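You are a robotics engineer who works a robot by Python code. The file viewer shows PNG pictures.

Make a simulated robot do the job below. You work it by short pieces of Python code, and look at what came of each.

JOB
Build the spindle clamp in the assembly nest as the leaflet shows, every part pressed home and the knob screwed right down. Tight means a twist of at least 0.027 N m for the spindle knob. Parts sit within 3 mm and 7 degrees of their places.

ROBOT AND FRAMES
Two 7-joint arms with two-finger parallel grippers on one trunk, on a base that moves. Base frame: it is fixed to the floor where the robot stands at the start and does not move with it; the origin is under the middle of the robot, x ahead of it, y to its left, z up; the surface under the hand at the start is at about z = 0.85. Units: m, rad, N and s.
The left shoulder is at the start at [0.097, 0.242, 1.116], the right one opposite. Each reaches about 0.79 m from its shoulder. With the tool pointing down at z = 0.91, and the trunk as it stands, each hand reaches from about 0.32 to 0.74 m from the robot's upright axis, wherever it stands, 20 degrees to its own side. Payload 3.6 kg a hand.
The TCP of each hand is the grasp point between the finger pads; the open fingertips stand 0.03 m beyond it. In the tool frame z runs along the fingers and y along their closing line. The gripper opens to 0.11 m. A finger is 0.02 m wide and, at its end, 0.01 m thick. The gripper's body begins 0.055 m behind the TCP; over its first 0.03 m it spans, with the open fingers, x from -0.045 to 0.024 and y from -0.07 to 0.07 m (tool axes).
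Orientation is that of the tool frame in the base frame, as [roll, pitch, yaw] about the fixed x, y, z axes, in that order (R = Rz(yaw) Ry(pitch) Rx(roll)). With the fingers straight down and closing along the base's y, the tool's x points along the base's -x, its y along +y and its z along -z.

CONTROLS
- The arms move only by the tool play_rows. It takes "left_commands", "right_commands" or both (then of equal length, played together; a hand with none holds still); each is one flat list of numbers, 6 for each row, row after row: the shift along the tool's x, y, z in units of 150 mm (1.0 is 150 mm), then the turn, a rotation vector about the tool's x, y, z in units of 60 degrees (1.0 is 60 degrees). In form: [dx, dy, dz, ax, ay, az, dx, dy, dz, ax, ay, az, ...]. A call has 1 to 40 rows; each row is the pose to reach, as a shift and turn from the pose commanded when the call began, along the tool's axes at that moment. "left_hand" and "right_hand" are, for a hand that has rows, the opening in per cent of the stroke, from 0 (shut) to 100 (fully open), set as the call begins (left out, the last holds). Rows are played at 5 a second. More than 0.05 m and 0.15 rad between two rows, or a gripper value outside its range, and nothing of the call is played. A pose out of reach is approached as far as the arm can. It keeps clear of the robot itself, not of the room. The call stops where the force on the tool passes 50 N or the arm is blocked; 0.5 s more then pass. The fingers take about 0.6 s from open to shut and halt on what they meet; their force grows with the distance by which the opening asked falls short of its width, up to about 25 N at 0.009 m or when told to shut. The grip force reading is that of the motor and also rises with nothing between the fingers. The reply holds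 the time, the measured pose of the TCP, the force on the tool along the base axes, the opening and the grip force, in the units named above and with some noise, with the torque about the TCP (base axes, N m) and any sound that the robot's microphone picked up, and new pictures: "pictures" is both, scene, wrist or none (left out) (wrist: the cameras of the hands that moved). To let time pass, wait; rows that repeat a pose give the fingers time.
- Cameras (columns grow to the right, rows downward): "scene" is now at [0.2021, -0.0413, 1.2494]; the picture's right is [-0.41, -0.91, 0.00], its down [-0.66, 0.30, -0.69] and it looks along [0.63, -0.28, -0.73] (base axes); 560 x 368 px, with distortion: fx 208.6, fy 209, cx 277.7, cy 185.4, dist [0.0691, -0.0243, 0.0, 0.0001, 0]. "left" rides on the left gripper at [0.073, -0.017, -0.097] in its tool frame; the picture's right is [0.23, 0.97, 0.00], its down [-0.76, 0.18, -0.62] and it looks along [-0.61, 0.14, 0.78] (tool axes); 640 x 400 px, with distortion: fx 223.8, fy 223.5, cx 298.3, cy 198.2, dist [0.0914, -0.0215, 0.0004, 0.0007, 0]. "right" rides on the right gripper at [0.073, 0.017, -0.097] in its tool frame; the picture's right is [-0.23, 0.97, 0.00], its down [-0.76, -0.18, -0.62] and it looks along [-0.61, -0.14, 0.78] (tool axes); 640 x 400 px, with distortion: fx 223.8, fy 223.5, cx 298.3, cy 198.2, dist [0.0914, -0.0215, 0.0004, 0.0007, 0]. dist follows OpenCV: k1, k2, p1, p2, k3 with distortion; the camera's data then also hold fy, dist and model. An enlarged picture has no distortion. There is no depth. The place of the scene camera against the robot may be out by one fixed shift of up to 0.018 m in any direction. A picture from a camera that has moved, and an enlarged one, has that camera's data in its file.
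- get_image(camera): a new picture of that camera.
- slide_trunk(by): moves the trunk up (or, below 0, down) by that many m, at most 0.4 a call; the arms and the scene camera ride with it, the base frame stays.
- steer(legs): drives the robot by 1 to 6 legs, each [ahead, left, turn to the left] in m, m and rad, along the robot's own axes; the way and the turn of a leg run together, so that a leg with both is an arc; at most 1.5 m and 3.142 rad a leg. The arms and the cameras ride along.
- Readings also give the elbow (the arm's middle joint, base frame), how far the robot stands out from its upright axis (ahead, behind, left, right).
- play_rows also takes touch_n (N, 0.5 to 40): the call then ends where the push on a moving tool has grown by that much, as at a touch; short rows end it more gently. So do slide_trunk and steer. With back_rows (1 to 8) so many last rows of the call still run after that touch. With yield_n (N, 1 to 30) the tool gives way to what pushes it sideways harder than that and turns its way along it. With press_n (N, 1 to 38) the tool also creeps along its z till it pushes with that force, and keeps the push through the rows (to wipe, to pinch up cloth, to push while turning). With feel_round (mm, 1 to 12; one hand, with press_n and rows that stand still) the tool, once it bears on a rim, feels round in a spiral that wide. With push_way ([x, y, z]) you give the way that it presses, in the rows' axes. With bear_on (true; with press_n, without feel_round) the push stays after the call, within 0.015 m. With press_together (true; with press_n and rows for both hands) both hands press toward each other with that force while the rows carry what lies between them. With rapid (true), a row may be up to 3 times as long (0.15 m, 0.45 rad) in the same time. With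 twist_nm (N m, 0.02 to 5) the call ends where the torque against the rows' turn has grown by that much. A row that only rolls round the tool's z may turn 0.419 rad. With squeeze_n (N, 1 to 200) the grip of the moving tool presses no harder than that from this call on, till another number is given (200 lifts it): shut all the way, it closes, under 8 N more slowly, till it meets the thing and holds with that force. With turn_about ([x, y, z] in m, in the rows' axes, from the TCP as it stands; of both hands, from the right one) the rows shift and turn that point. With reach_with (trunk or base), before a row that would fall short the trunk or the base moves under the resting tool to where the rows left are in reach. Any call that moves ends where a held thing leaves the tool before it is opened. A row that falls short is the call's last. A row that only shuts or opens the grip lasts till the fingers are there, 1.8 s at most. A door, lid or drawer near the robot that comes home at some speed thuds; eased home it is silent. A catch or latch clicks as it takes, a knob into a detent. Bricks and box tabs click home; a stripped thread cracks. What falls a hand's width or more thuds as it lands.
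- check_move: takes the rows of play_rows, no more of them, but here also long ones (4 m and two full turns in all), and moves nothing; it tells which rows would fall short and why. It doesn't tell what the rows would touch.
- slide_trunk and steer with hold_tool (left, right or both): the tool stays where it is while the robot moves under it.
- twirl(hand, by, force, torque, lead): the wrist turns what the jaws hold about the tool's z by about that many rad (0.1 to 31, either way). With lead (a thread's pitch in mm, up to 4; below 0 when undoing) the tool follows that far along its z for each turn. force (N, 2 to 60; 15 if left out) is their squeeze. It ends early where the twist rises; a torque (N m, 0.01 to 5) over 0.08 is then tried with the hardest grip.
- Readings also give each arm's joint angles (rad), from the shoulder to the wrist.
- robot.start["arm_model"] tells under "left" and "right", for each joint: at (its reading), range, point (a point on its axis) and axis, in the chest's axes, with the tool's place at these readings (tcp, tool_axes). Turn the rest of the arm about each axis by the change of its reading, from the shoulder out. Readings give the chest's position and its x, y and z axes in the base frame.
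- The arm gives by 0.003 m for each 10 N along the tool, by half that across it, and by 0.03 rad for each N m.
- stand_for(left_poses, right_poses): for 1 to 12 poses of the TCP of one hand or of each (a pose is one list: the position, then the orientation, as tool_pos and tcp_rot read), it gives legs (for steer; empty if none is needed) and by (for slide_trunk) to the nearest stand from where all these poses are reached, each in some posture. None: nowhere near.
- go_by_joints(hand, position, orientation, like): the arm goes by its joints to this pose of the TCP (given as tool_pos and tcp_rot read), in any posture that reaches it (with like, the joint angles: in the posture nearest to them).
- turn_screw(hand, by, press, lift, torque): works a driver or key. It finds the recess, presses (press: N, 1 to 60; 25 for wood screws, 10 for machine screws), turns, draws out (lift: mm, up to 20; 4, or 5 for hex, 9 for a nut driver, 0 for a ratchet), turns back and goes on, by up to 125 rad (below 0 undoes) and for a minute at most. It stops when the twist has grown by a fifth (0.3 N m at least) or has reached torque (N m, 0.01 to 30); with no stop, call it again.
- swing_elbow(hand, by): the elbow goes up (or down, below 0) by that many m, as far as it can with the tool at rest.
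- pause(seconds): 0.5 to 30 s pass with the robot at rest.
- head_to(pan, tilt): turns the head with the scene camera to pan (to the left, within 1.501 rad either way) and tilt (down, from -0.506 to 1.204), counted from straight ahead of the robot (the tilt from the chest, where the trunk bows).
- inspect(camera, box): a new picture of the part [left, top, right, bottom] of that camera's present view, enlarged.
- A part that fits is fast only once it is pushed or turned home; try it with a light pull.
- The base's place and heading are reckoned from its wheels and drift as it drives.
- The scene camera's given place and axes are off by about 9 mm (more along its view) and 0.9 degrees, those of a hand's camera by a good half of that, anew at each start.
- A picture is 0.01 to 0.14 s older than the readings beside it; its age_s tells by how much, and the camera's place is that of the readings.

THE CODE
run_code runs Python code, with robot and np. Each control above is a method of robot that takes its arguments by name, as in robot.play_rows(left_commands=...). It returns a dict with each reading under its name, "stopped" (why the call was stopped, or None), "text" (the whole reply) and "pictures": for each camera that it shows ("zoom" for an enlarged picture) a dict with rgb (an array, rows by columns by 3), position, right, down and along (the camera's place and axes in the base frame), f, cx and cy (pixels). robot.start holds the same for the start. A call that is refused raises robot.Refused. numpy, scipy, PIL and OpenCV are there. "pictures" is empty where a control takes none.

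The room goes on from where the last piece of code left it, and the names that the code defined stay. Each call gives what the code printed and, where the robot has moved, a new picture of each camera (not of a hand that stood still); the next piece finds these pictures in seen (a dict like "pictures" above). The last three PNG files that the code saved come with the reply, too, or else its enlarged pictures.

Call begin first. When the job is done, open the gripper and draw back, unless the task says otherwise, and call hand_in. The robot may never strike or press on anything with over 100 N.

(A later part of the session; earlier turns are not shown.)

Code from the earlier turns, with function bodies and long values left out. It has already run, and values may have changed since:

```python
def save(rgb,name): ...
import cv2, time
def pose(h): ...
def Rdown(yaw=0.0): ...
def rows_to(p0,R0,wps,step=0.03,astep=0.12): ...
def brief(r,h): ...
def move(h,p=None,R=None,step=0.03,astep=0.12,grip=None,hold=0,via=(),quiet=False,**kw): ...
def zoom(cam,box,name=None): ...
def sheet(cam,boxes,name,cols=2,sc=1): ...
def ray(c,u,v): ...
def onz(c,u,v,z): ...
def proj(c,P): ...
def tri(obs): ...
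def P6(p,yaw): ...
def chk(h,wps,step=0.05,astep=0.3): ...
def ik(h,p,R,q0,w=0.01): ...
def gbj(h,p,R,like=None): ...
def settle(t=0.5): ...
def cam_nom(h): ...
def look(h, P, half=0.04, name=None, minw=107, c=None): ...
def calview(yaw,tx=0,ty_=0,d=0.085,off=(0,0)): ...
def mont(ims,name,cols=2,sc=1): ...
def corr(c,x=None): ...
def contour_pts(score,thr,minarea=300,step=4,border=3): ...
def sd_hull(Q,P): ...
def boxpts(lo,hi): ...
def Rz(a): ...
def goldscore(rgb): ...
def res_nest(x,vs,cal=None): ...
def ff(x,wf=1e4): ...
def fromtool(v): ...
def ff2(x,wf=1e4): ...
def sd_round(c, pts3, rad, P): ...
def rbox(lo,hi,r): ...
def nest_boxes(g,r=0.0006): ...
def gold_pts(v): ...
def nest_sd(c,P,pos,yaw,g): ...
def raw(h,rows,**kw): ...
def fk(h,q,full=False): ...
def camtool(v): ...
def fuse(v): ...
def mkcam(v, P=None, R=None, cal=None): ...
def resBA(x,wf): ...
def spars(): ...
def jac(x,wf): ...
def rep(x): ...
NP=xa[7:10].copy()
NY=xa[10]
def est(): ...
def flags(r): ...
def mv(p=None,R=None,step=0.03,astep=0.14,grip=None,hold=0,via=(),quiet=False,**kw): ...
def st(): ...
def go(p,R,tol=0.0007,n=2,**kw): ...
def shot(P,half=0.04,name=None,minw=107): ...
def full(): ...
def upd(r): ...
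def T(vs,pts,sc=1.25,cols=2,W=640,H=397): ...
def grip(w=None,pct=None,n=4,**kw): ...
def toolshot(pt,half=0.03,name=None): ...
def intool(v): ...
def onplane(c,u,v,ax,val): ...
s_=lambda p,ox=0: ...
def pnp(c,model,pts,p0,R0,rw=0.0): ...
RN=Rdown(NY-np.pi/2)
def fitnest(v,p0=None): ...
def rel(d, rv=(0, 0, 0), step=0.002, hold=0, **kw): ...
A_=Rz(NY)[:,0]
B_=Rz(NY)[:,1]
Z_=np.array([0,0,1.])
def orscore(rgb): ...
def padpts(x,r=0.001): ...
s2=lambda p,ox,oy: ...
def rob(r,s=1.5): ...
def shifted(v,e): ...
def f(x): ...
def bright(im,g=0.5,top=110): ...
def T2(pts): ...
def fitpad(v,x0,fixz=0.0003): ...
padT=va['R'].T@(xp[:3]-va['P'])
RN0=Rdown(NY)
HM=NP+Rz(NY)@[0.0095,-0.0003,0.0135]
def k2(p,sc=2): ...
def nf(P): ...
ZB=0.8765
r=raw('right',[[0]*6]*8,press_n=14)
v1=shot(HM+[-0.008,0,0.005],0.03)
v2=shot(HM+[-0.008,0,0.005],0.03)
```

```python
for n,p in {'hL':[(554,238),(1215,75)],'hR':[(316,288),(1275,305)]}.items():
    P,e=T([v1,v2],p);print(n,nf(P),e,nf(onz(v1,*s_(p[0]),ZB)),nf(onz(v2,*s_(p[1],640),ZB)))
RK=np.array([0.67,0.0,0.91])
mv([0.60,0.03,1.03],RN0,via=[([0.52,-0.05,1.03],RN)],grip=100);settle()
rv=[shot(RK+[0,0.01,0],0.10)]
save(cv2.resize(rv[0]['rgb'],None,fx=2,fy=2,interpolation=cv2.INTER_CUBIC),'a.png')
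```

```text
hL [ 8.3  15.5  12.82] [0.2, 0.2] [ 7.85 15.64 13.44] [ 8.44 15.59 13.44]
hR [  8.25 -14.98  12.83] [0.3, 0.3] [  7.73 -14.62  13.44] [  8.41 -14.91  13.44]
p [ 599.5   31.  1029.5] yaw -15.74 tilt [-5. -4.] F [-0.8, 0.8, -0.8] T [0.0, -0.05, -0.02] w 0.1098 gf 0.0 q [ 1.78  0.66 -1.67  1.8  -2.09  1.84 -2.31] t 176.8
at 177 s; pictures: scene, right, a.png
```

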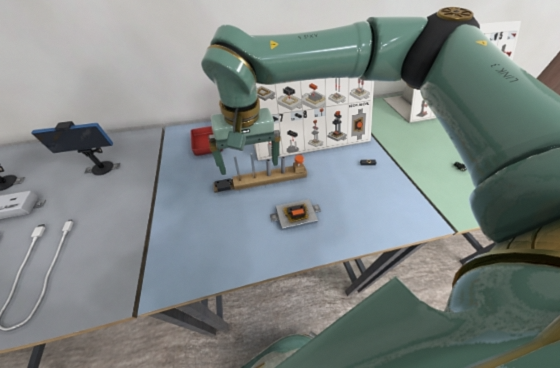

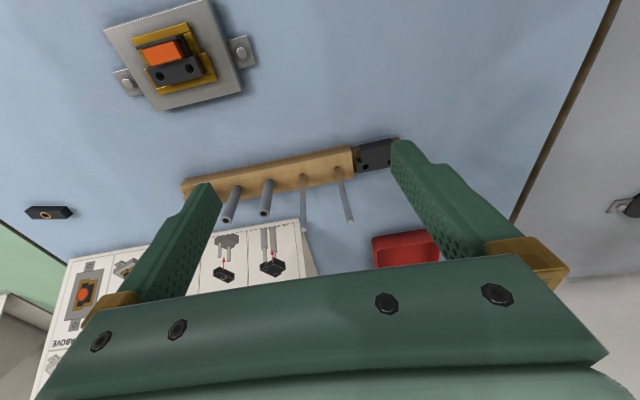

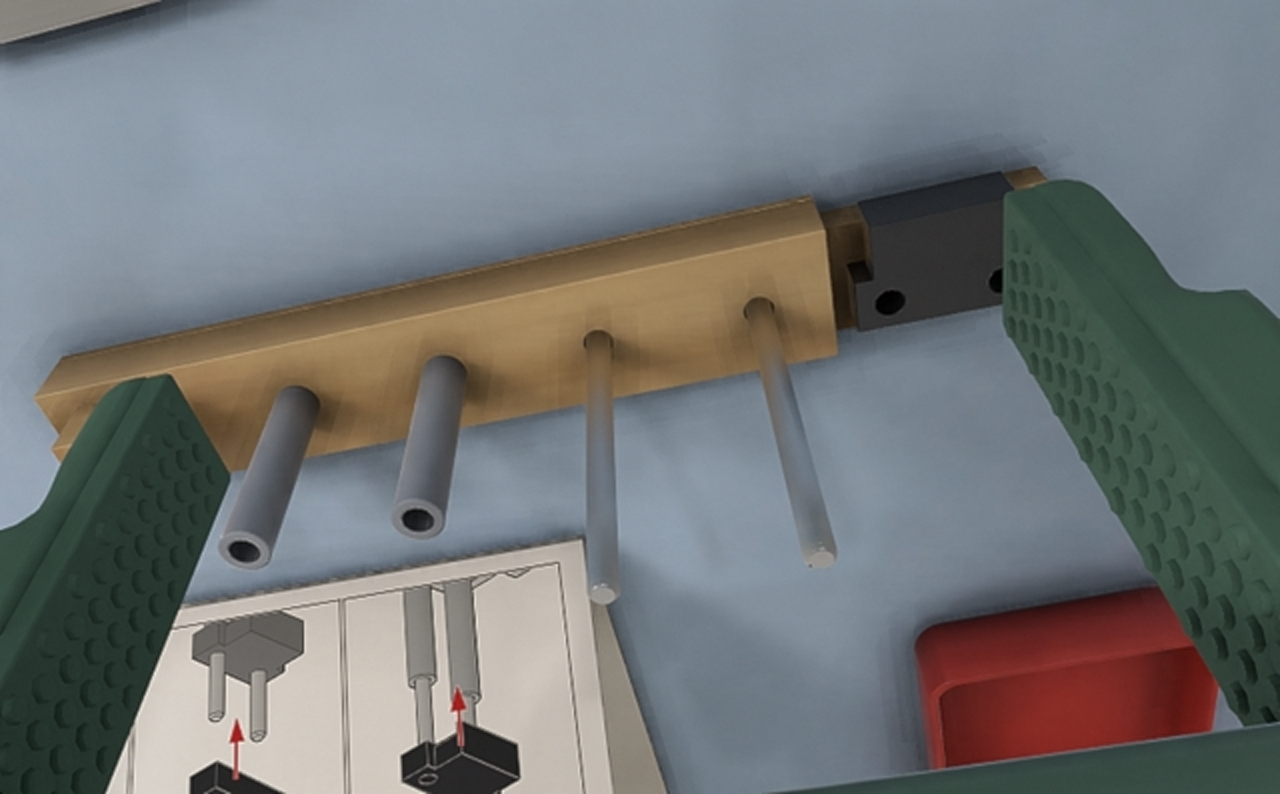

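```python
mv([0.655,0.06,1.04],Rdown(NY-1.3),via=[([0.61,0.04,1.04],Rdown(NY-0.5))]);settle()
rv.append(shot(RK+[0,0.0,0],0.10))
save(cv2.resize(rv[1]['rgb'],None,fx=2,fy=2,interpolation=cv2.INTER_CUBIC),'a.png')
```

```text
p [ 655.4   59.5 1042.2] yaw -90.00 tilt [8. 2.] F [-0.1, -0.1, -0.6] T [-0.03, -0.03, 0.0] w 0.1098 gf 0.1 q [ 1.7   0.49 -1.52  1.52 -2.23  1.98 -1.2 ] t 179.7
at 180 s; pictures: scene, right, a.png
```

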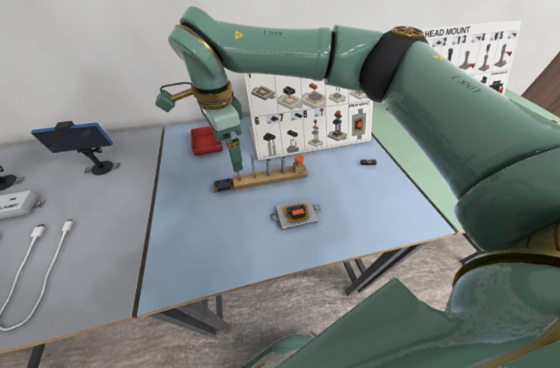

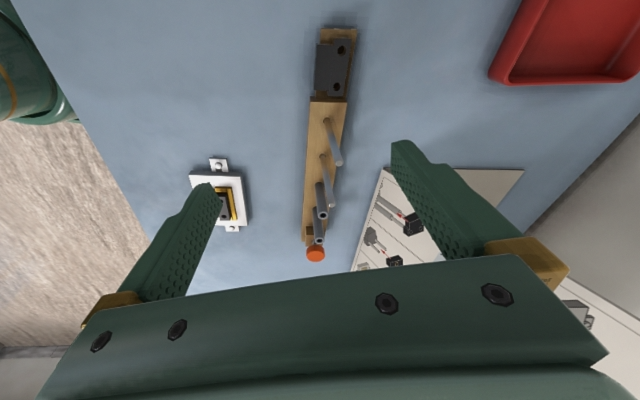

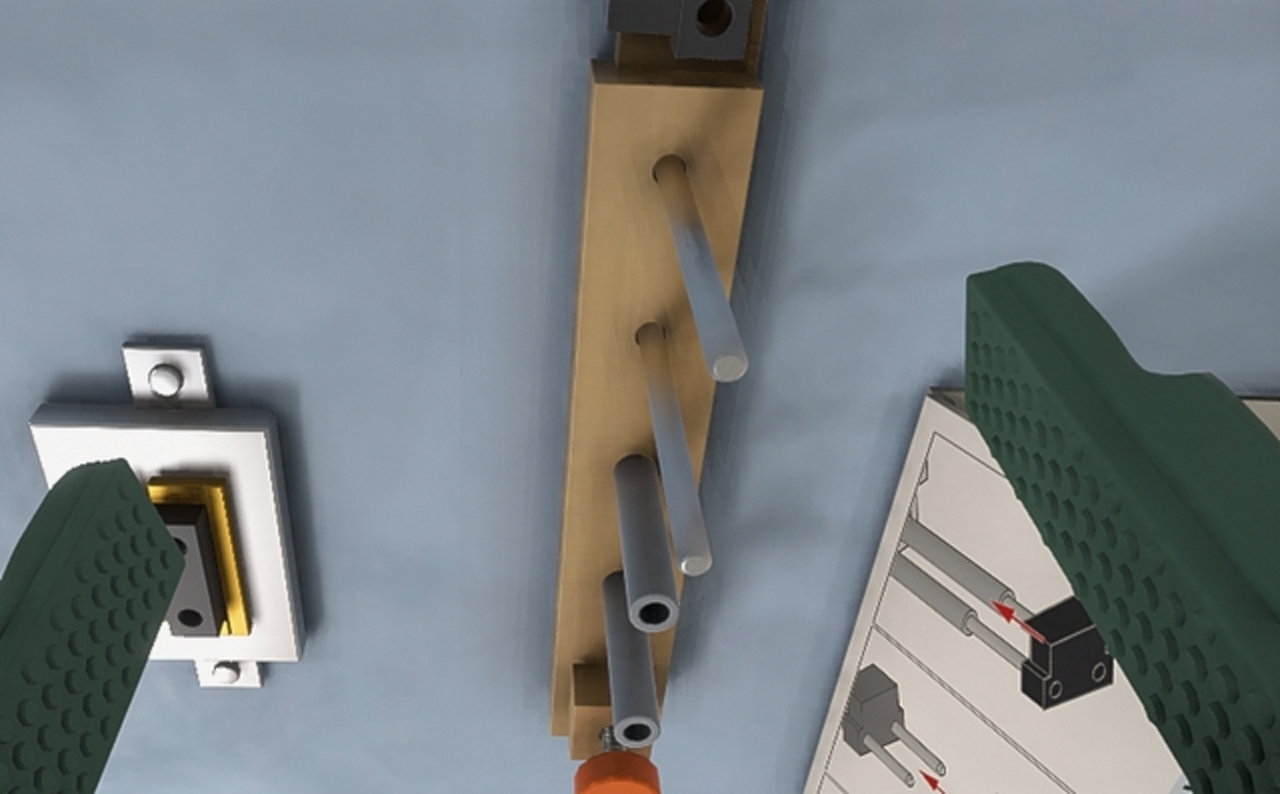

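```python
RKP={}
for n,p in {'r1top':[(820,557),(729,369)],'r1foot':[(759,311),(669,171)],'r2top':[(603,595),(695,566)],'r2foot':[(598,343),(650,335)],'s1top':[(418,519),(653,612)],'s2top':[(245,551),(637,732)],'s1foot':[(445,373),(634,471)],'jawhole':[(890,301),(714,17)],'rackc':[(825,230),(594,82)],'rackc2':[(837,354),(763,88)]}.items():
    P,e=tri([(v,*k2(q)) for v,q in zip(rv,p)]);RKP[n]=P;print(n,(P*1e3).round(1),nf(P),e)
v=rv[0]
for n,w in[('r1top',33),('s1top',52),('s1top',31),('jawhole',31),('r1foot',31)]:print(n,w/2/v['f']*((RKP[n]-v['position'])@v['along'])*1e3)
```

```text
r1top [684.8  38.7 969.4] [149.41 134.86 106.35] [0.7, 0.7]
r1foot [684.8  39.3 873.4] [149.32 135.46  10.34] [0.4, 0.4]
r2top [672.5  -4.8 970. ] [149.27  89.74 106.91] [0.6, 0.6]
r2foot [672.7  -4.5 872.9] [149.39  90.06   9.8 ] [0.4, 0.4]
s1top [660.  -48.  935.2] [148.91  44.71  72.12] [0.6, 0.6]
s2top [648.  -91.7 935.5] [149.04  -0.54  72.41] [0.9, 0.9]
s1foot [660.3 -48.  873. ] [149.13  44.81   9.91] [0.7, 0.7]
jawhole [700.3  71.5 872.2] [155.53 170.66   9.18] [0.7, 0.7]
rackc [671.   63.9 872.6] [129.4  155.5    9.58] [0.4, 0.4]
rackc2 [709.8  52.9 871.8] [169.64 155.31   8.77] [0.4, 0.4]
r1top 6.703517956892275
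s1top 12.537924151519576
s1top 7.474531705713593
jawhole 8.505110036082758
r1foot 8.519948369732969
at 180 s; pictures: none, as the robot has not moved
```

```python
P2=(RKP['r2top']*2+RKP['r2foot'])/3
go([P2[0],P2[1],1.02],RN,grip=100*0.03/0.11)
v0=shot(RKP['r2top'],0.02)
go([P2[0],P2[1],0.975],RN,step=0.01,touch_n=3)
v1=toolshot([0,0,0.04],0.045)
mont([v0,v1],'a.png',sc=1.25)
```

```text
p [ 672.9   -5.3 1020.1] yaw -105.83 tilt [1. 3.] F [0.6, -0.7, 0.3] T [0.0, 0.01, 0.01] w 0.0299 gf 0.0 q [ 1.65  0.61 -1.51  1.48 -2.24  1.94 -1.06] t 185.5
p [672.4  -4.9 975.8] yaw -105.32 tilt [-1.  4.] F [0.4, 0.0, 0.0] T [-0.01, 0.03, 0.02] w 0.0299 gf 0.0 q [ 1.56  0.61 -1.52  1.46 -2.26  1.85 -1.04] t 190.4
at 190 s; pictures: scene, right, a.png
```

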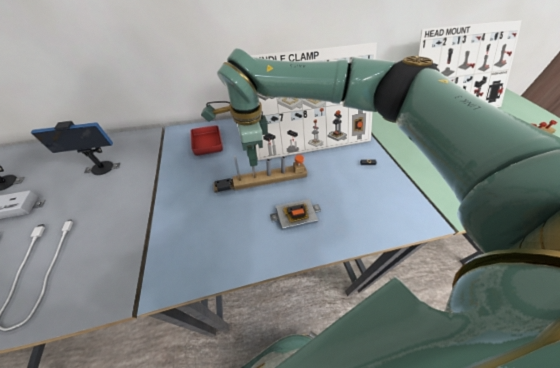

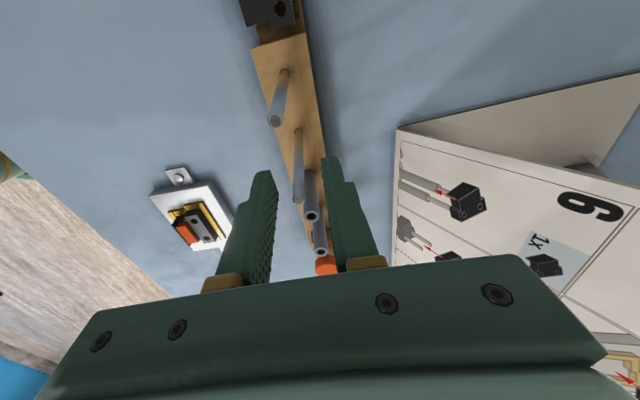

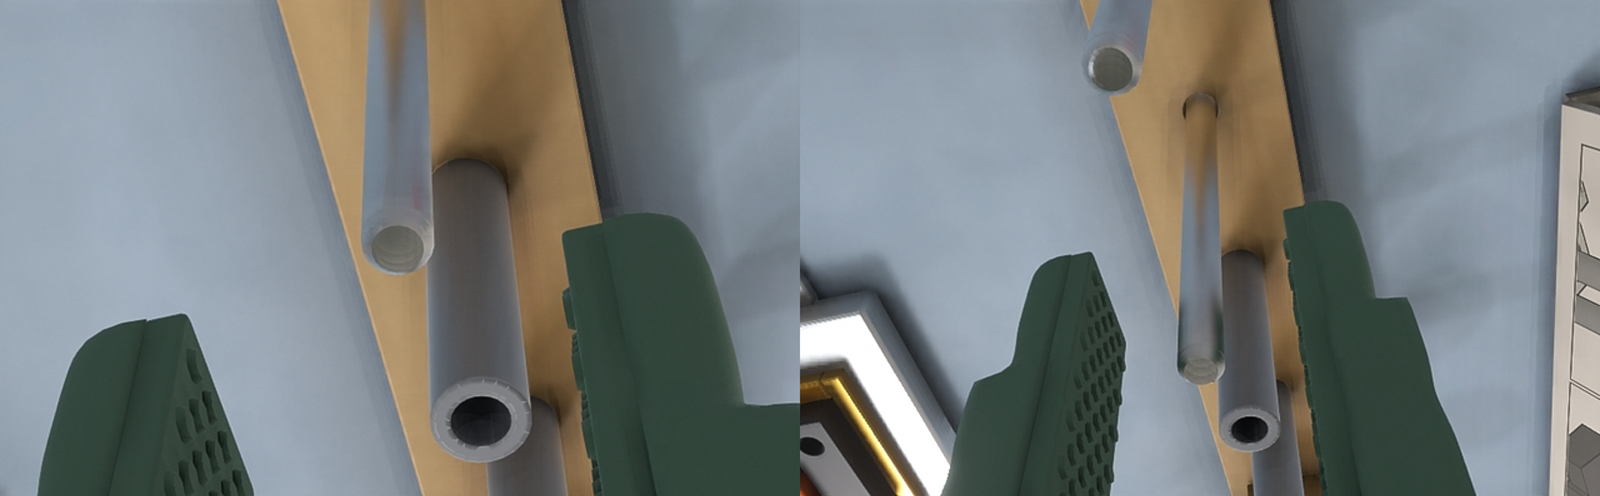

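```python
P,e=tri([(v0,*s_((398,247))),(v1,*s_((1201,370),640)),(rv[0],*k2((603,595))),(rv[1],*k2((695,566)))]);print(P*1e3,e)
def tl(v,P):return (v['R'].T@(P-v['P'])*1e3).round(2)
print('top',tl(v1,onz(v1,*s_((1201,370),640),P[2])),'foot',tl(v1,onz(v1,*s_((1201,108),640),0.8727)))
grip(0.013);grip(0.0,squeeze_n=200,n=5)
va=toolshot([0,0,0.05],0.045)
rel([0,0,0.05],step=0.005,touch_n=8);settle()
vb=toolshot([0,0,0.05],0.045)
S=robot.get_image(camera='scene')['pictures']['scene'];p,R=est();uv=proj(S,p+[0,0,-0.08])[0]
zs=zoom('scene',[uv[0]-47,uv[1]-31,uv[0]+47,uv[1]+31])
mont([va,vb,zs],'a.png',sc=1.25)
```

```text
[672.4077  -4.7368 970.1619] [0.2, 0.3, 0.7, 0.5]
top [-0.17 -0.15  5.26] foot [ -0.02   0.6  102.72]
p [672.4  -4.7 975.4] yaw -105.30 tilt [-2.  2.] F [0.7, -0.1, 0.2] T [0.06, -0.02, 0.03] w 0.0138 gf 0.1 q [ 1.56  0.6  -1.52  1.46 -2.26  1.86 -1.04] t 192.2
p [671.5  -4.7 975.2] yaw -105.30 tilt [-1.  4.] F [0.8, -0.8, 0.5] T [0.01, -0.06, -0.01] w 0.0058 gf 24.9 q [ 1.56  0.61 -1.52  1.46 -2.26  1.85 -1.03] t 193.6
p [ 672.1   -4.4 1026.5] yaw -105.42 tilt [-3.  3.] F [-0.3, 0.8, -0.2] T [0.01, 0.01, 0.0] w 0.0058 gf 25.4 q [ 1.66  0.61 -1.5   1.47 -2.25  1.97 -1.09] t 196.0
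at 197 s; pictures: scene, right, a.png
```

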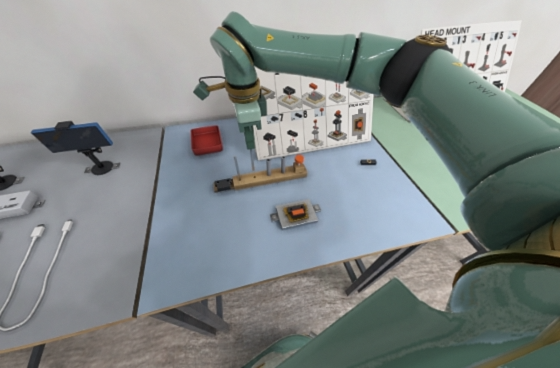

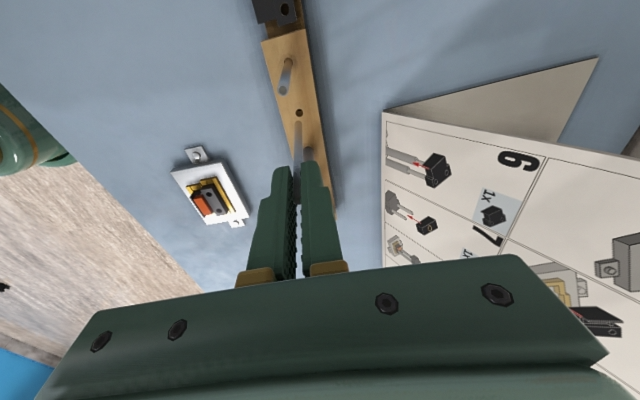

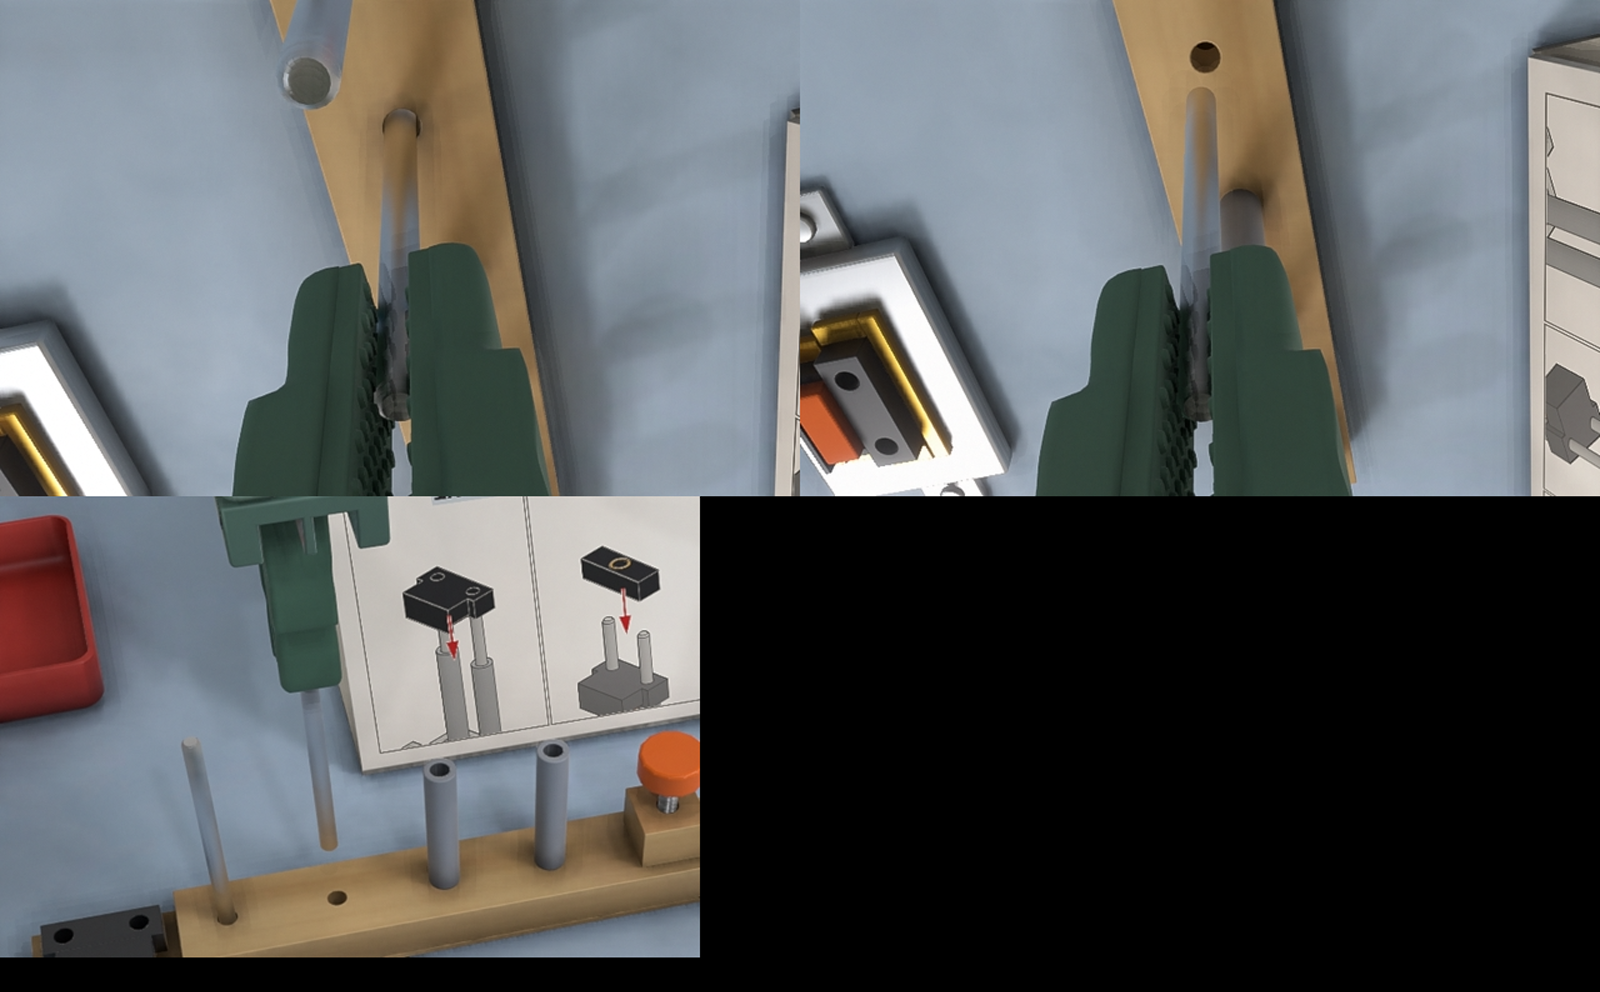

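```python
print(onplane(intool(vb),*s_((1201,101),640),0,-0.0001)*1e3)
HL=NP+Rz(NY)@[0.0083,0.0153,0];HR=NP+Rz(NY)@[0.0083,-0.015,0];HL[2]=HR[2]=ZB
def sshot(P,w=94):
    S=robot.get_image(camera='scene')['pictures']['scene'];uv=proj(S,P)[0]+SOFF;h=w*368/560
    return dict(zoom('scene',[round(uv[0]-w/2),round(uv[1]-h/2),round(uv[0]+w/2),round(uv[1]+h/2)]))
SOFF=np.zeros(2)
mv([HR[0],HR[1],1.035],RN,via=[([0.62,0.0,1.035],RN)])
go([HR[0],HR[1],1.008],RN,step=0.008,touch_n=3)
v=shot(HR+[0,0,0.004],0.02);zs=sshot(HR+[0,0,0.02])
mont([bright(v['rgb'],0.8,190),zs],'a.png',sc=1.25)
```

```text
[ -0.1      0.2971 120.5713]
p [ 507.9  -67.1 1034.3] yaw -105.80 tilt [-0. -5.] F [-0.4, -0.6, 0.6] T [0.04, 0.03, 0.03] w 0.0058 gf 24.6 q [ 1.62  1.1  -1.45  2.23 -2.23  2.01 -0.83] t 198.4
p [ 508.4  -67.5 1008.7] yaw -105.41 tilt [-1.  2.] F [0.5, -0.2, -0.6] T [-0.01, 0.01, 0.02] w 0.0058 gf 24.3 q [ 1.56  1.1  -1.47  2.22 -2.26  1.94 -0.81] t 202.5
at 203 s; pictures: scene, right, a.png
```

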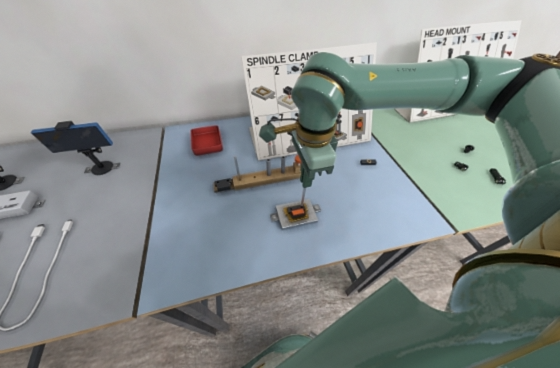

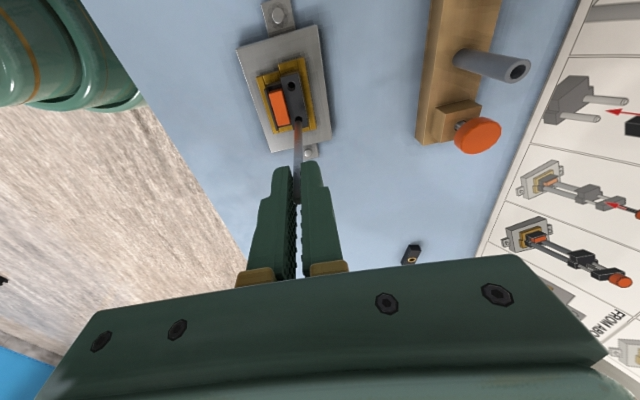

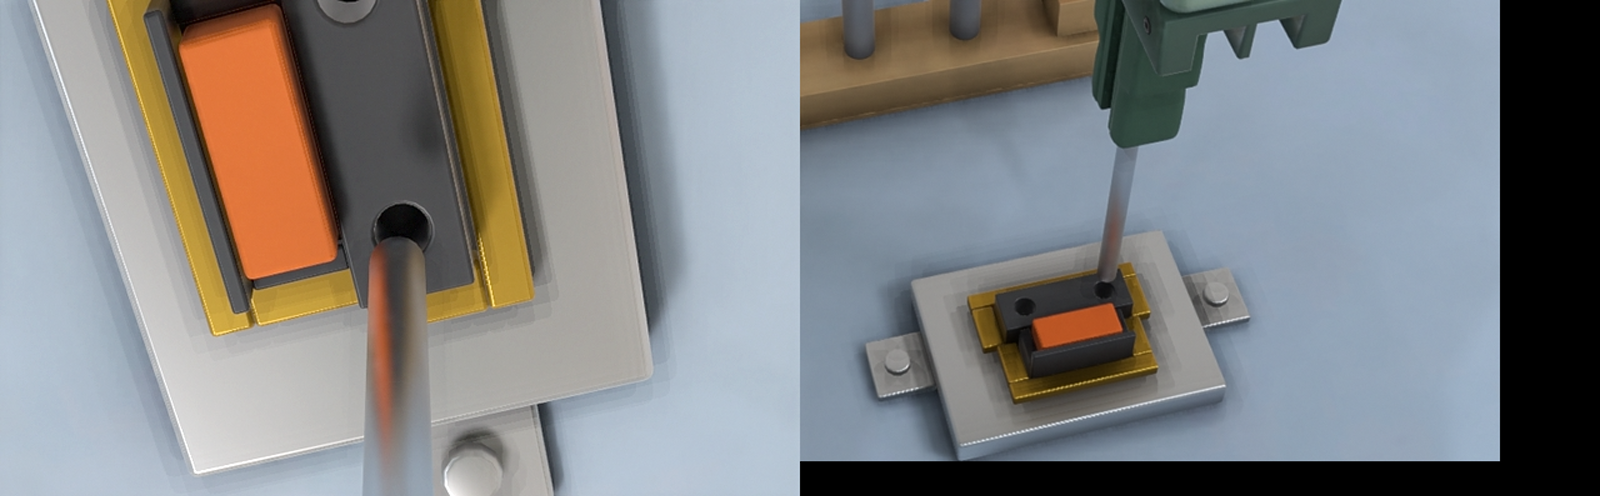

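```python
def relview(v,hole_px,tip_px,zh,tipz):
    H=onz(v,*hole_px,zh);Tt=onplane(intool(v),*tip_px,2,tipz);Tw=v['P']+v['R']@Tt
    print('hole',nf(H),'tip',nf(Tw),'tip in tool',(Tt*1e3).round(2),'diff',((H-Tw)@Rz(NY)*1e3).round(2));return H-Tw
d=relview(v,s_((403,229)),s_((397,264)),ZB,0.1205)
# scene: shift the camera so the hole maps to the same place, then triangulate the tip
H=onz(v,*s_((403,229)),ZB);Hs=onz(zs,*s_((1103.5,290),640),ZB);zs2=shifted(zs,H-Hs);print(Hs-H)
P,e=tri([(v,*s_((397,264))),(zs2,*s_((1107.5,274),640))]);print(nf(P),e,tl(v,P))
```

```text
hole [  8.65 -14.68  13.44] tip [  7.73 -15.    24.69] tip in tool [ -0.18   0.17 120.5 ] diff [  0.92   0.31 -11.25]
[-0.0023  0.0177  0.    ]
[  7.75 -14.82  25.  ] [0.1, 0.1] [ -0.     0.19 120.19]
at 203 s; pictures: none, as the robot has not moved
```

```python
rel(0.0009*A_+0.0002*B_-0.009*Z_,step=0.002,touch_n=3);settle()
v=shot(HR+[0,0,0.004],0.02);zs=sshot(HR+[0,0,0.01])
def crop(v,c,w=200,sc=3,br=True):
    x0=int(np.clip(c[0]-w/2,0,v['rgb'].shape[1]-w));y0=int(np.clip(c[1]-w/2,0,v['rgb'].shape[0]-w))
    d=dict(v);im=v['rgb'][y0:y0+w,x0:x0+w]
    d['rgb']=cv2.resize(bright(im,0.8,190) if br else im,None,fx=sc,fy=sc,interpolation=cv2.INTER_CUBIC)
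    d['f']=v['f']*sc;d['cx']=(v['cx']-x0+.5)*sc-.5;d['cy']=(v['cy']-y0+.5)*sc-.5;d.pop('fy',None);return d
c1=crop(v,proj(v,HR)[0]);c2=crop(zs,proj(zs,HR+[-0.0023,0.0177,0.005])[0],100,6)
mont([c1,c2],'a.png')
```

```text
p [509.  -67.4 998.7] yaw -105.42 tilt [-2.  2.] F [-0.7, 0.7, -0.6] T [-0.03, 0.01, 0.03] w 0.0058 gf 24.6 q [ 1.54  1.1  -1.48  2.22 -2.27  1.92 -0.8 ] t 204.0
at 205 s; pictures: scene, right, a.png
```

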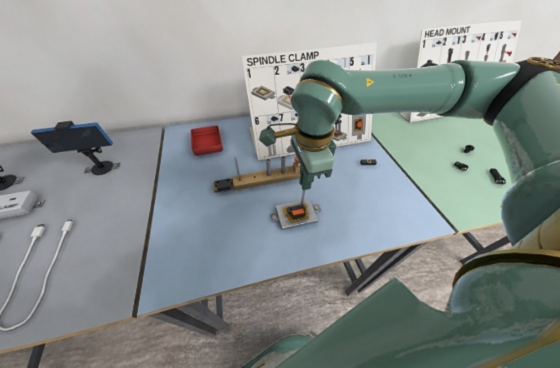

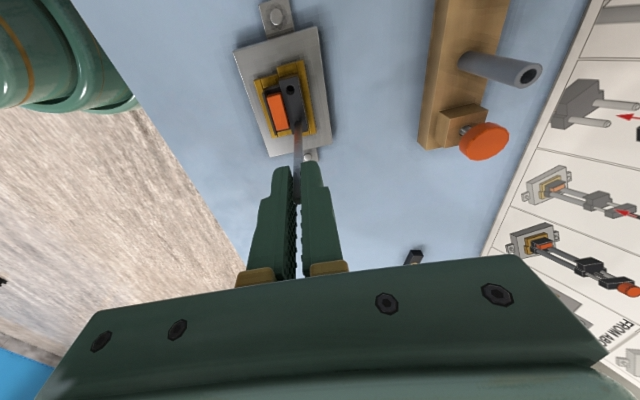

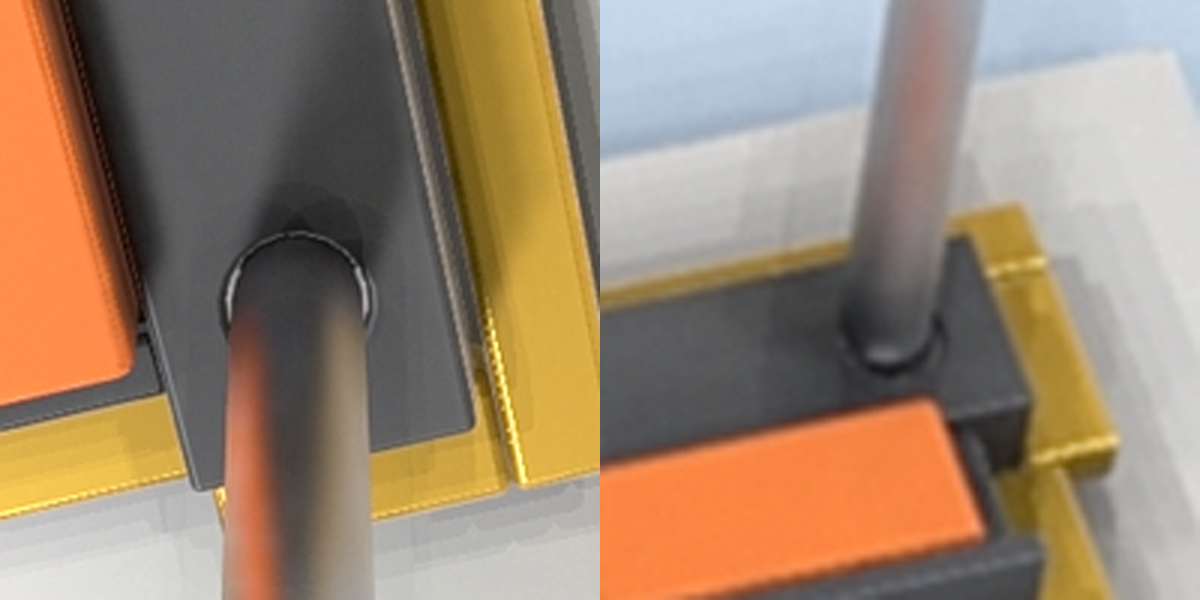

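```python
rel(-0.017*Z_,step=0.001,touch_n=4);settle();st()
```

```text
!! stopped in row 14 (right hand): the force on the tool changed by as much as was asked; the commanded pose now lies on the row's line, as far along as the tool got ['heard: snap', "stopped in row 14 (right hand): the force on the tool changed by as much as was asked; the commanded pose now lies on the row's line, as far along as the tool got"]
p [509.5 -68.  987. ] yaw -105.43 tilt [-2.  0.] F [1.1, -0.9, 1.6] T [-0.04, -0.01, 0.0] w 0.0058 gf 25.1 q [ 1.51  1.09 -1.49  2.21 -2.29  1.89 -0.79] t 207.9
p [509.2 -67.7 987.1] yaw -105.37 tilt [-2.  0.] F [-0.9, -0.5, 1.6] T [-0.03, 0.05, 0.0] w 0.0058 gf 24.8 q [ 1.51  1.09 -1.49  2.21 -2.29  1.89 -0.79] t 208.4
at 208 s; pictures: scene, right
```

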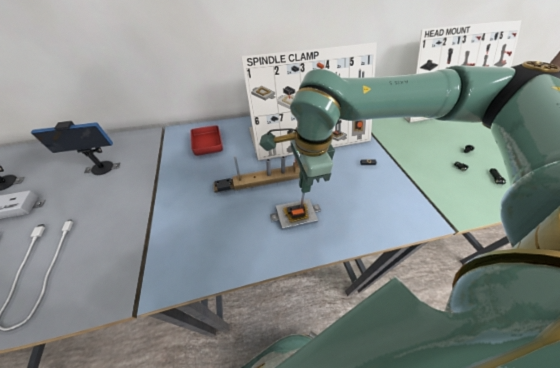

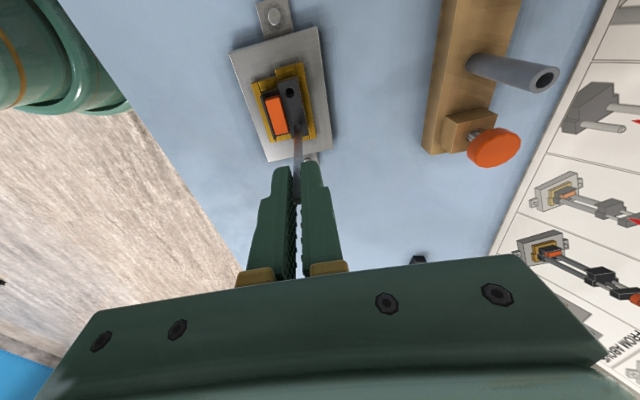

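```python
r=raw('right',[[0]*6]*8,press_n=14);flags(r);st()
rel([0,0,0.003],step=0.002)
grip(0.03)
rel([0,0,0.045],step=0.01);settle()
zs=sshot(HR+[0,0,0.05],140)
P1=(RKP['r1top']*2+RKP['r1foot'])/3
go([P1[0],P1[1],1.02],RN,via=[([0.6,0.0,1.035],RN)])
v0=shot(RKP['r1top'],0.02)
go([P1[0],P1[1],0.975],RN,step=0.01,touch_n=3)
v1=toolshot([0,0,0.04],0.045)
mont([v0,v1,zs],'a.png',sc=1.25)
```

```text
p [509.6 -67.6 986.6] yaw -105.34 tilt [-1.  2.] F [-0.6, -0.9, 13.2] T [0.0, 0.13, 0.02] w 0.0058 gf 24.7 q [ 1.51  1.09 -1.49  2.21 -2.29  1.88 -0.79] t 210.2
p [509.1 -67.3 987.1] yaw -105.46 tilt [ 2. -0.] F [0.2, -0.6, 6.6] T [-0.07, -0.02, 0.01] w 0.0058 gf 25.0 q [ 1.51  1.09 -1.49  2.22 -2.3   1.89 -0.78] t 210.9
p [509.  -66.8 986.4] yaw -105.40 tilt [-1.  1.] F [0.4, 0.1, 0.5] T [0.01, 0.0, -0.01] w 0.0293 gf 0.2 q [ 1.51  1.09 -1.49  2.21 -2.29  1.89 -0.79] t 212.4
p [ 509.6  -67.2 1029.3] yaw -105.35 tilt [0. 2.] F [0.2, -1.1, 0.3] T [0.03, 0.02, 0.02] w 0.0293 gf 0.1 q [ 1.61  1.1  -1.45  2.22 -2.23  1.99 -0.84] t 213.9
p [ 684.7   38.8 1019.3] yaw -105.68 tilt [-0. -2.] F [0.0, 0.3, 0.4] T [0.01, -0.01, 0.03] w 0.0293 gf 0.2 q [ 1.66  0.48 -1.53  1.37 -2.24  1.94 -1.03] t 219.3
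p [684.9  38.9 975.2] yaw -105.63 tilt [-1. -1.] F [-0.6, -0.1, -0.7] T [0.02, 0.0, -0.01] w 0.0293 gf 0.0 q [ 1.58  0.47 -1.54  1.35 -2.26  1.85 -1.  ] t 223.1
at 223 s; pictures: scene, right, a.png
```

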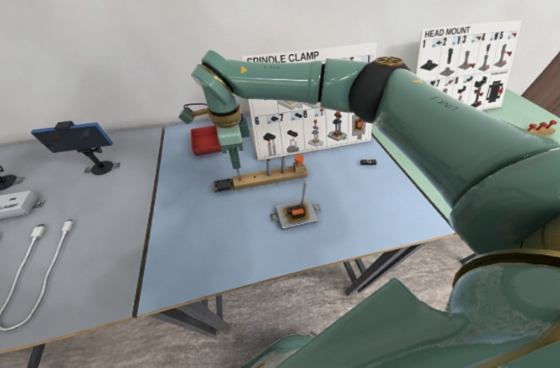

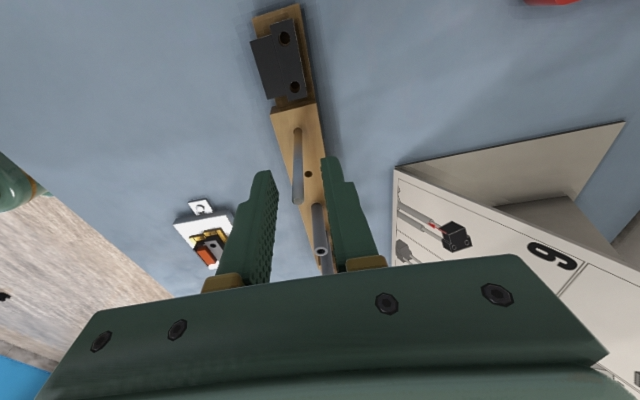

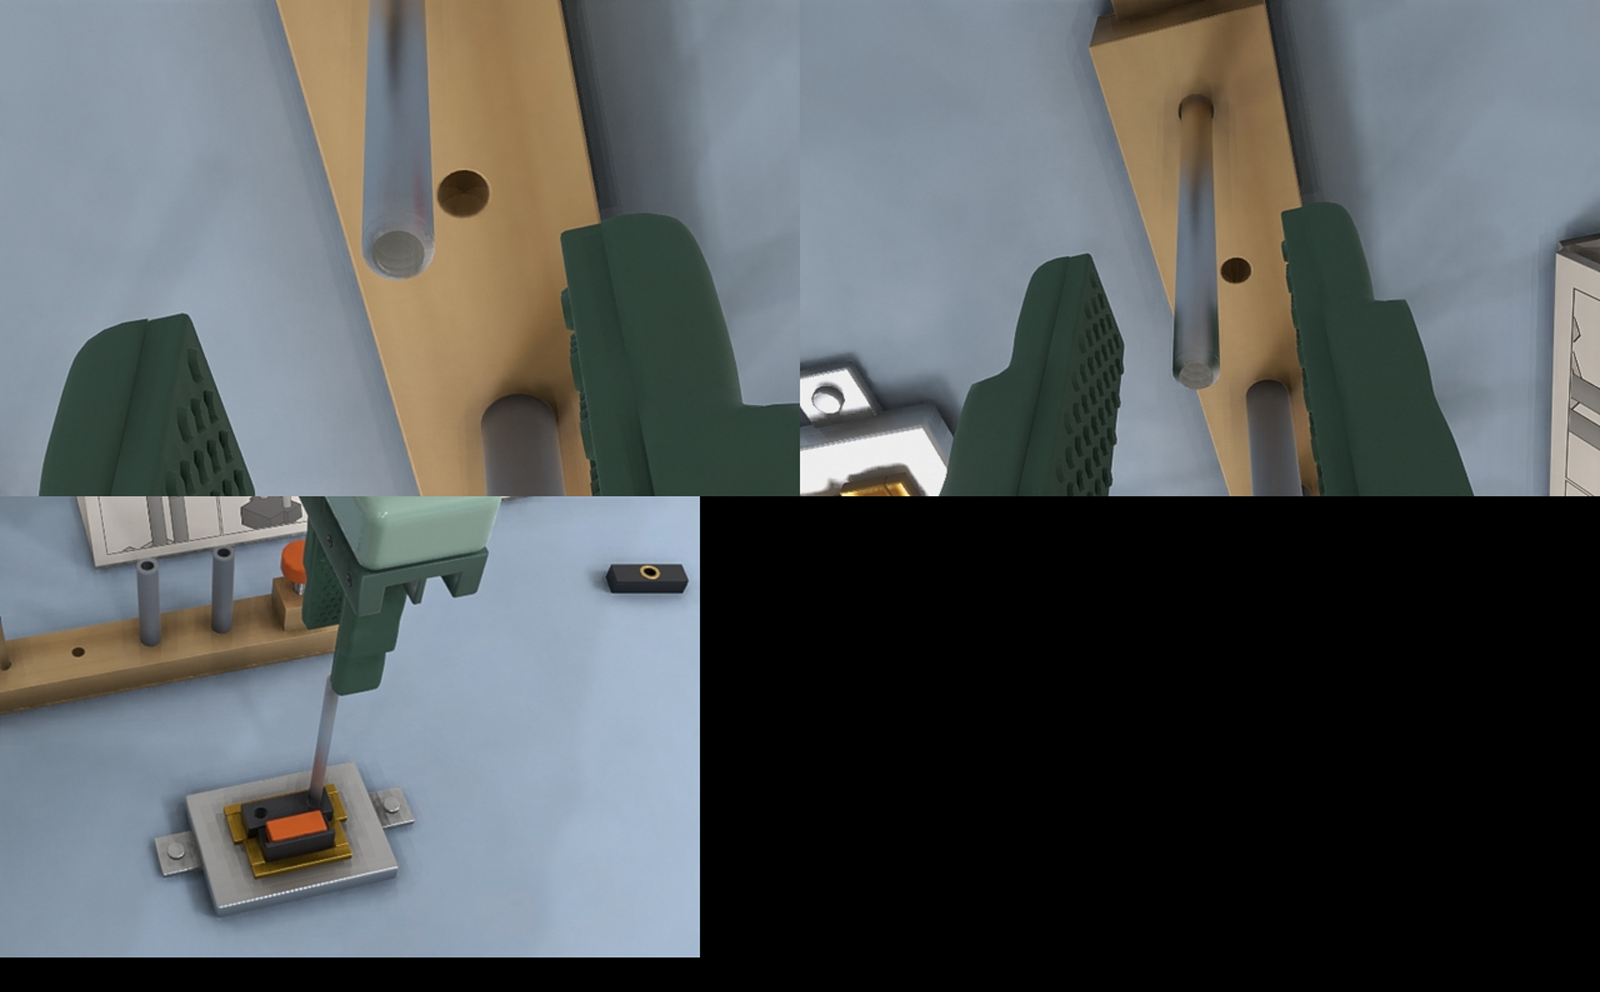

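```python
grip(0.013);grip(0.0,n=5)
rel([0,0,0.055],step=0.005,touch_n=8)
mv([HL[0],HL[1],1.03],RN,via=[([0.56,0.01,1.035],RN)])
go([HL[0]+0.0004,HL[1],1.006],RN,step=0.008,touch_n=3)
v=shot(HL+[0,0,0.004],0.02);zs=sshot(HL+[0,0,0.01])
SD=np.array([-0.0023,0.0177,0])
c1=crop(v,proj(v,HL)[0]);c2=crop(zs,proj(zs,HL+SD+[0,0,0.005])[0],100,6)
mont([c1,c2],'a.png')
```

```text
p [684.5  38.5 975. ] yaw -105.68 tilt [-3. -2.] F [-0.1, 0.6, 0.3] T [-0.01, -0.01, -0.02] w 0.0127 gf 0.0 q [ 1.58  0.47 -1.54  1.35 -2.26  1.86 -1.  ] t 224.2
p [685.1  38.8 974.9] yaw -105.71 tilt [-4. -2.] F [-0.9, 0.9, -0.1] T [-0.01, 0.05, 0.05] w 0.0056 gf 24.8 q [ 1.58  0.47 -1.54  1.34 -2.26  1.86 -1.  ] t 225.6
p [ 684.8   38.4 1029.1] yaw -105.64 tilt [-3. -2.] F [0.6, 0.4, 0.1] T [0.0, -0.02, -0.01] w 0.0056 gf 24.7 q [ 1.69  0.48 -1.54  1.36 -2.21  1.95 -1.04] t 228.2
p [ 517.3  -38.7 1031.1] yaw -105.65 tilt [2. 1.] F [0.6, 0.6, -0.1] T [-0.03, 0.02, 0.0] w 0.0056 gf 25.1 q [ 1.62  1.   -1.46  2.19 -2.24  2.   -0.76] t 230.3
p [ 516.8  -38.5 1005.8] yaw -105.73 tilt [1. 0.] F [-0.5, 0.4, 0.0] T [0.0, 0.0, -0.02] w 0.0056 gf 24.9 q [ 1.57  1.   -1.48  2.19 -2.27  1.94 -0.73] t 232.1
at 232 s; pictures: scene, right, a.png
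```

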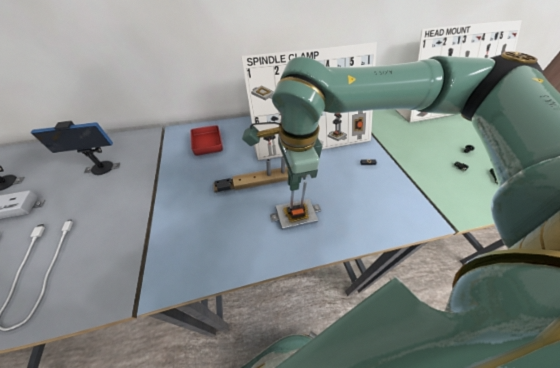

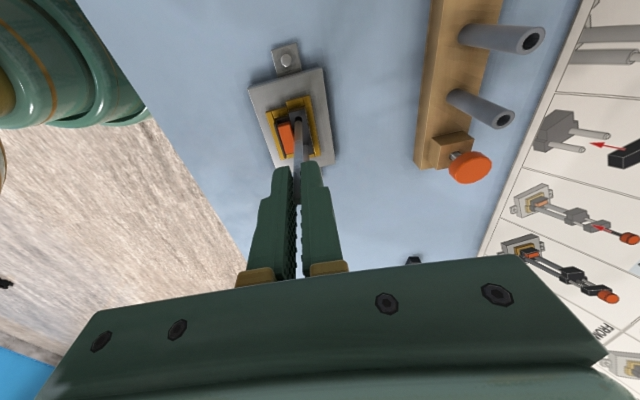

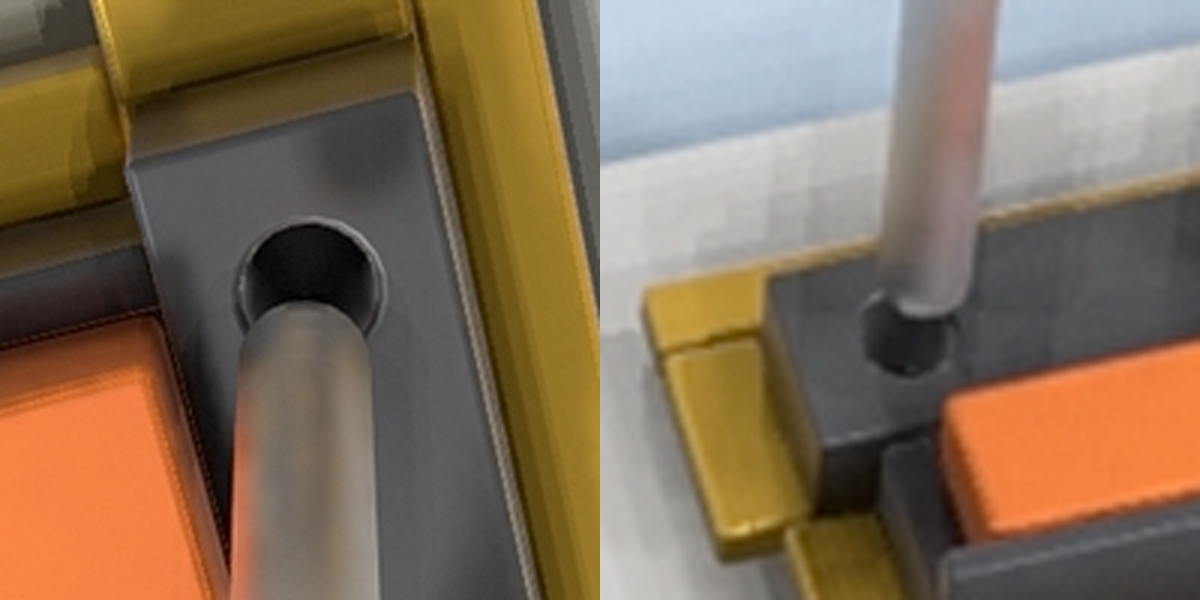

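```python
d=relview(c1,(311,288),(305,365),ZB,0.1203)
H=onz(c1,311,288,ZB);Hs=onz(c2,908-600,335,ZB)
P,e=tri([(c1,305,365),(shifted(c2,H-Hs),924-600,278)]);print(nf(P),e,tl(v,P))
rel([d[0],d[1],-0.006],step=0.002,touch_n=3);settle()
v=shot(HL+[0,0,0.004],0.02);zs=sshot(HL+[0,0,0.01])
c1=crop(v,proj(v,HL)[0]);c2=crop(zs,proj(zs,HL+SD+[0,0,0.005])[0],100,6)
mont([c1,c2],'a.png')
```

```text
hole [ 8.96 16.02 13.44] tip [ 8.34 15.08 22.03] tip in tool [ -0.13   0.29 120.3 ] diff [ 0.62  0.94 -8.59]
[ 8.3  15.27 22.02] [0.2, 0.2] [  0.07   0.25 120.31]
p [517.7 -38.5 998.8] yaw -105.69 tilt [ 1. -0.] F [0.2, 0.9, -0.6] T [-0.01, -0.02, 0.02] w 0.0056 gf 24.7 q [ 1.55  0.99 -1.49  2.19 -2.28  1.93 -0.73] t 233.2
at 234 s; pictures: scene, right, a.png
```

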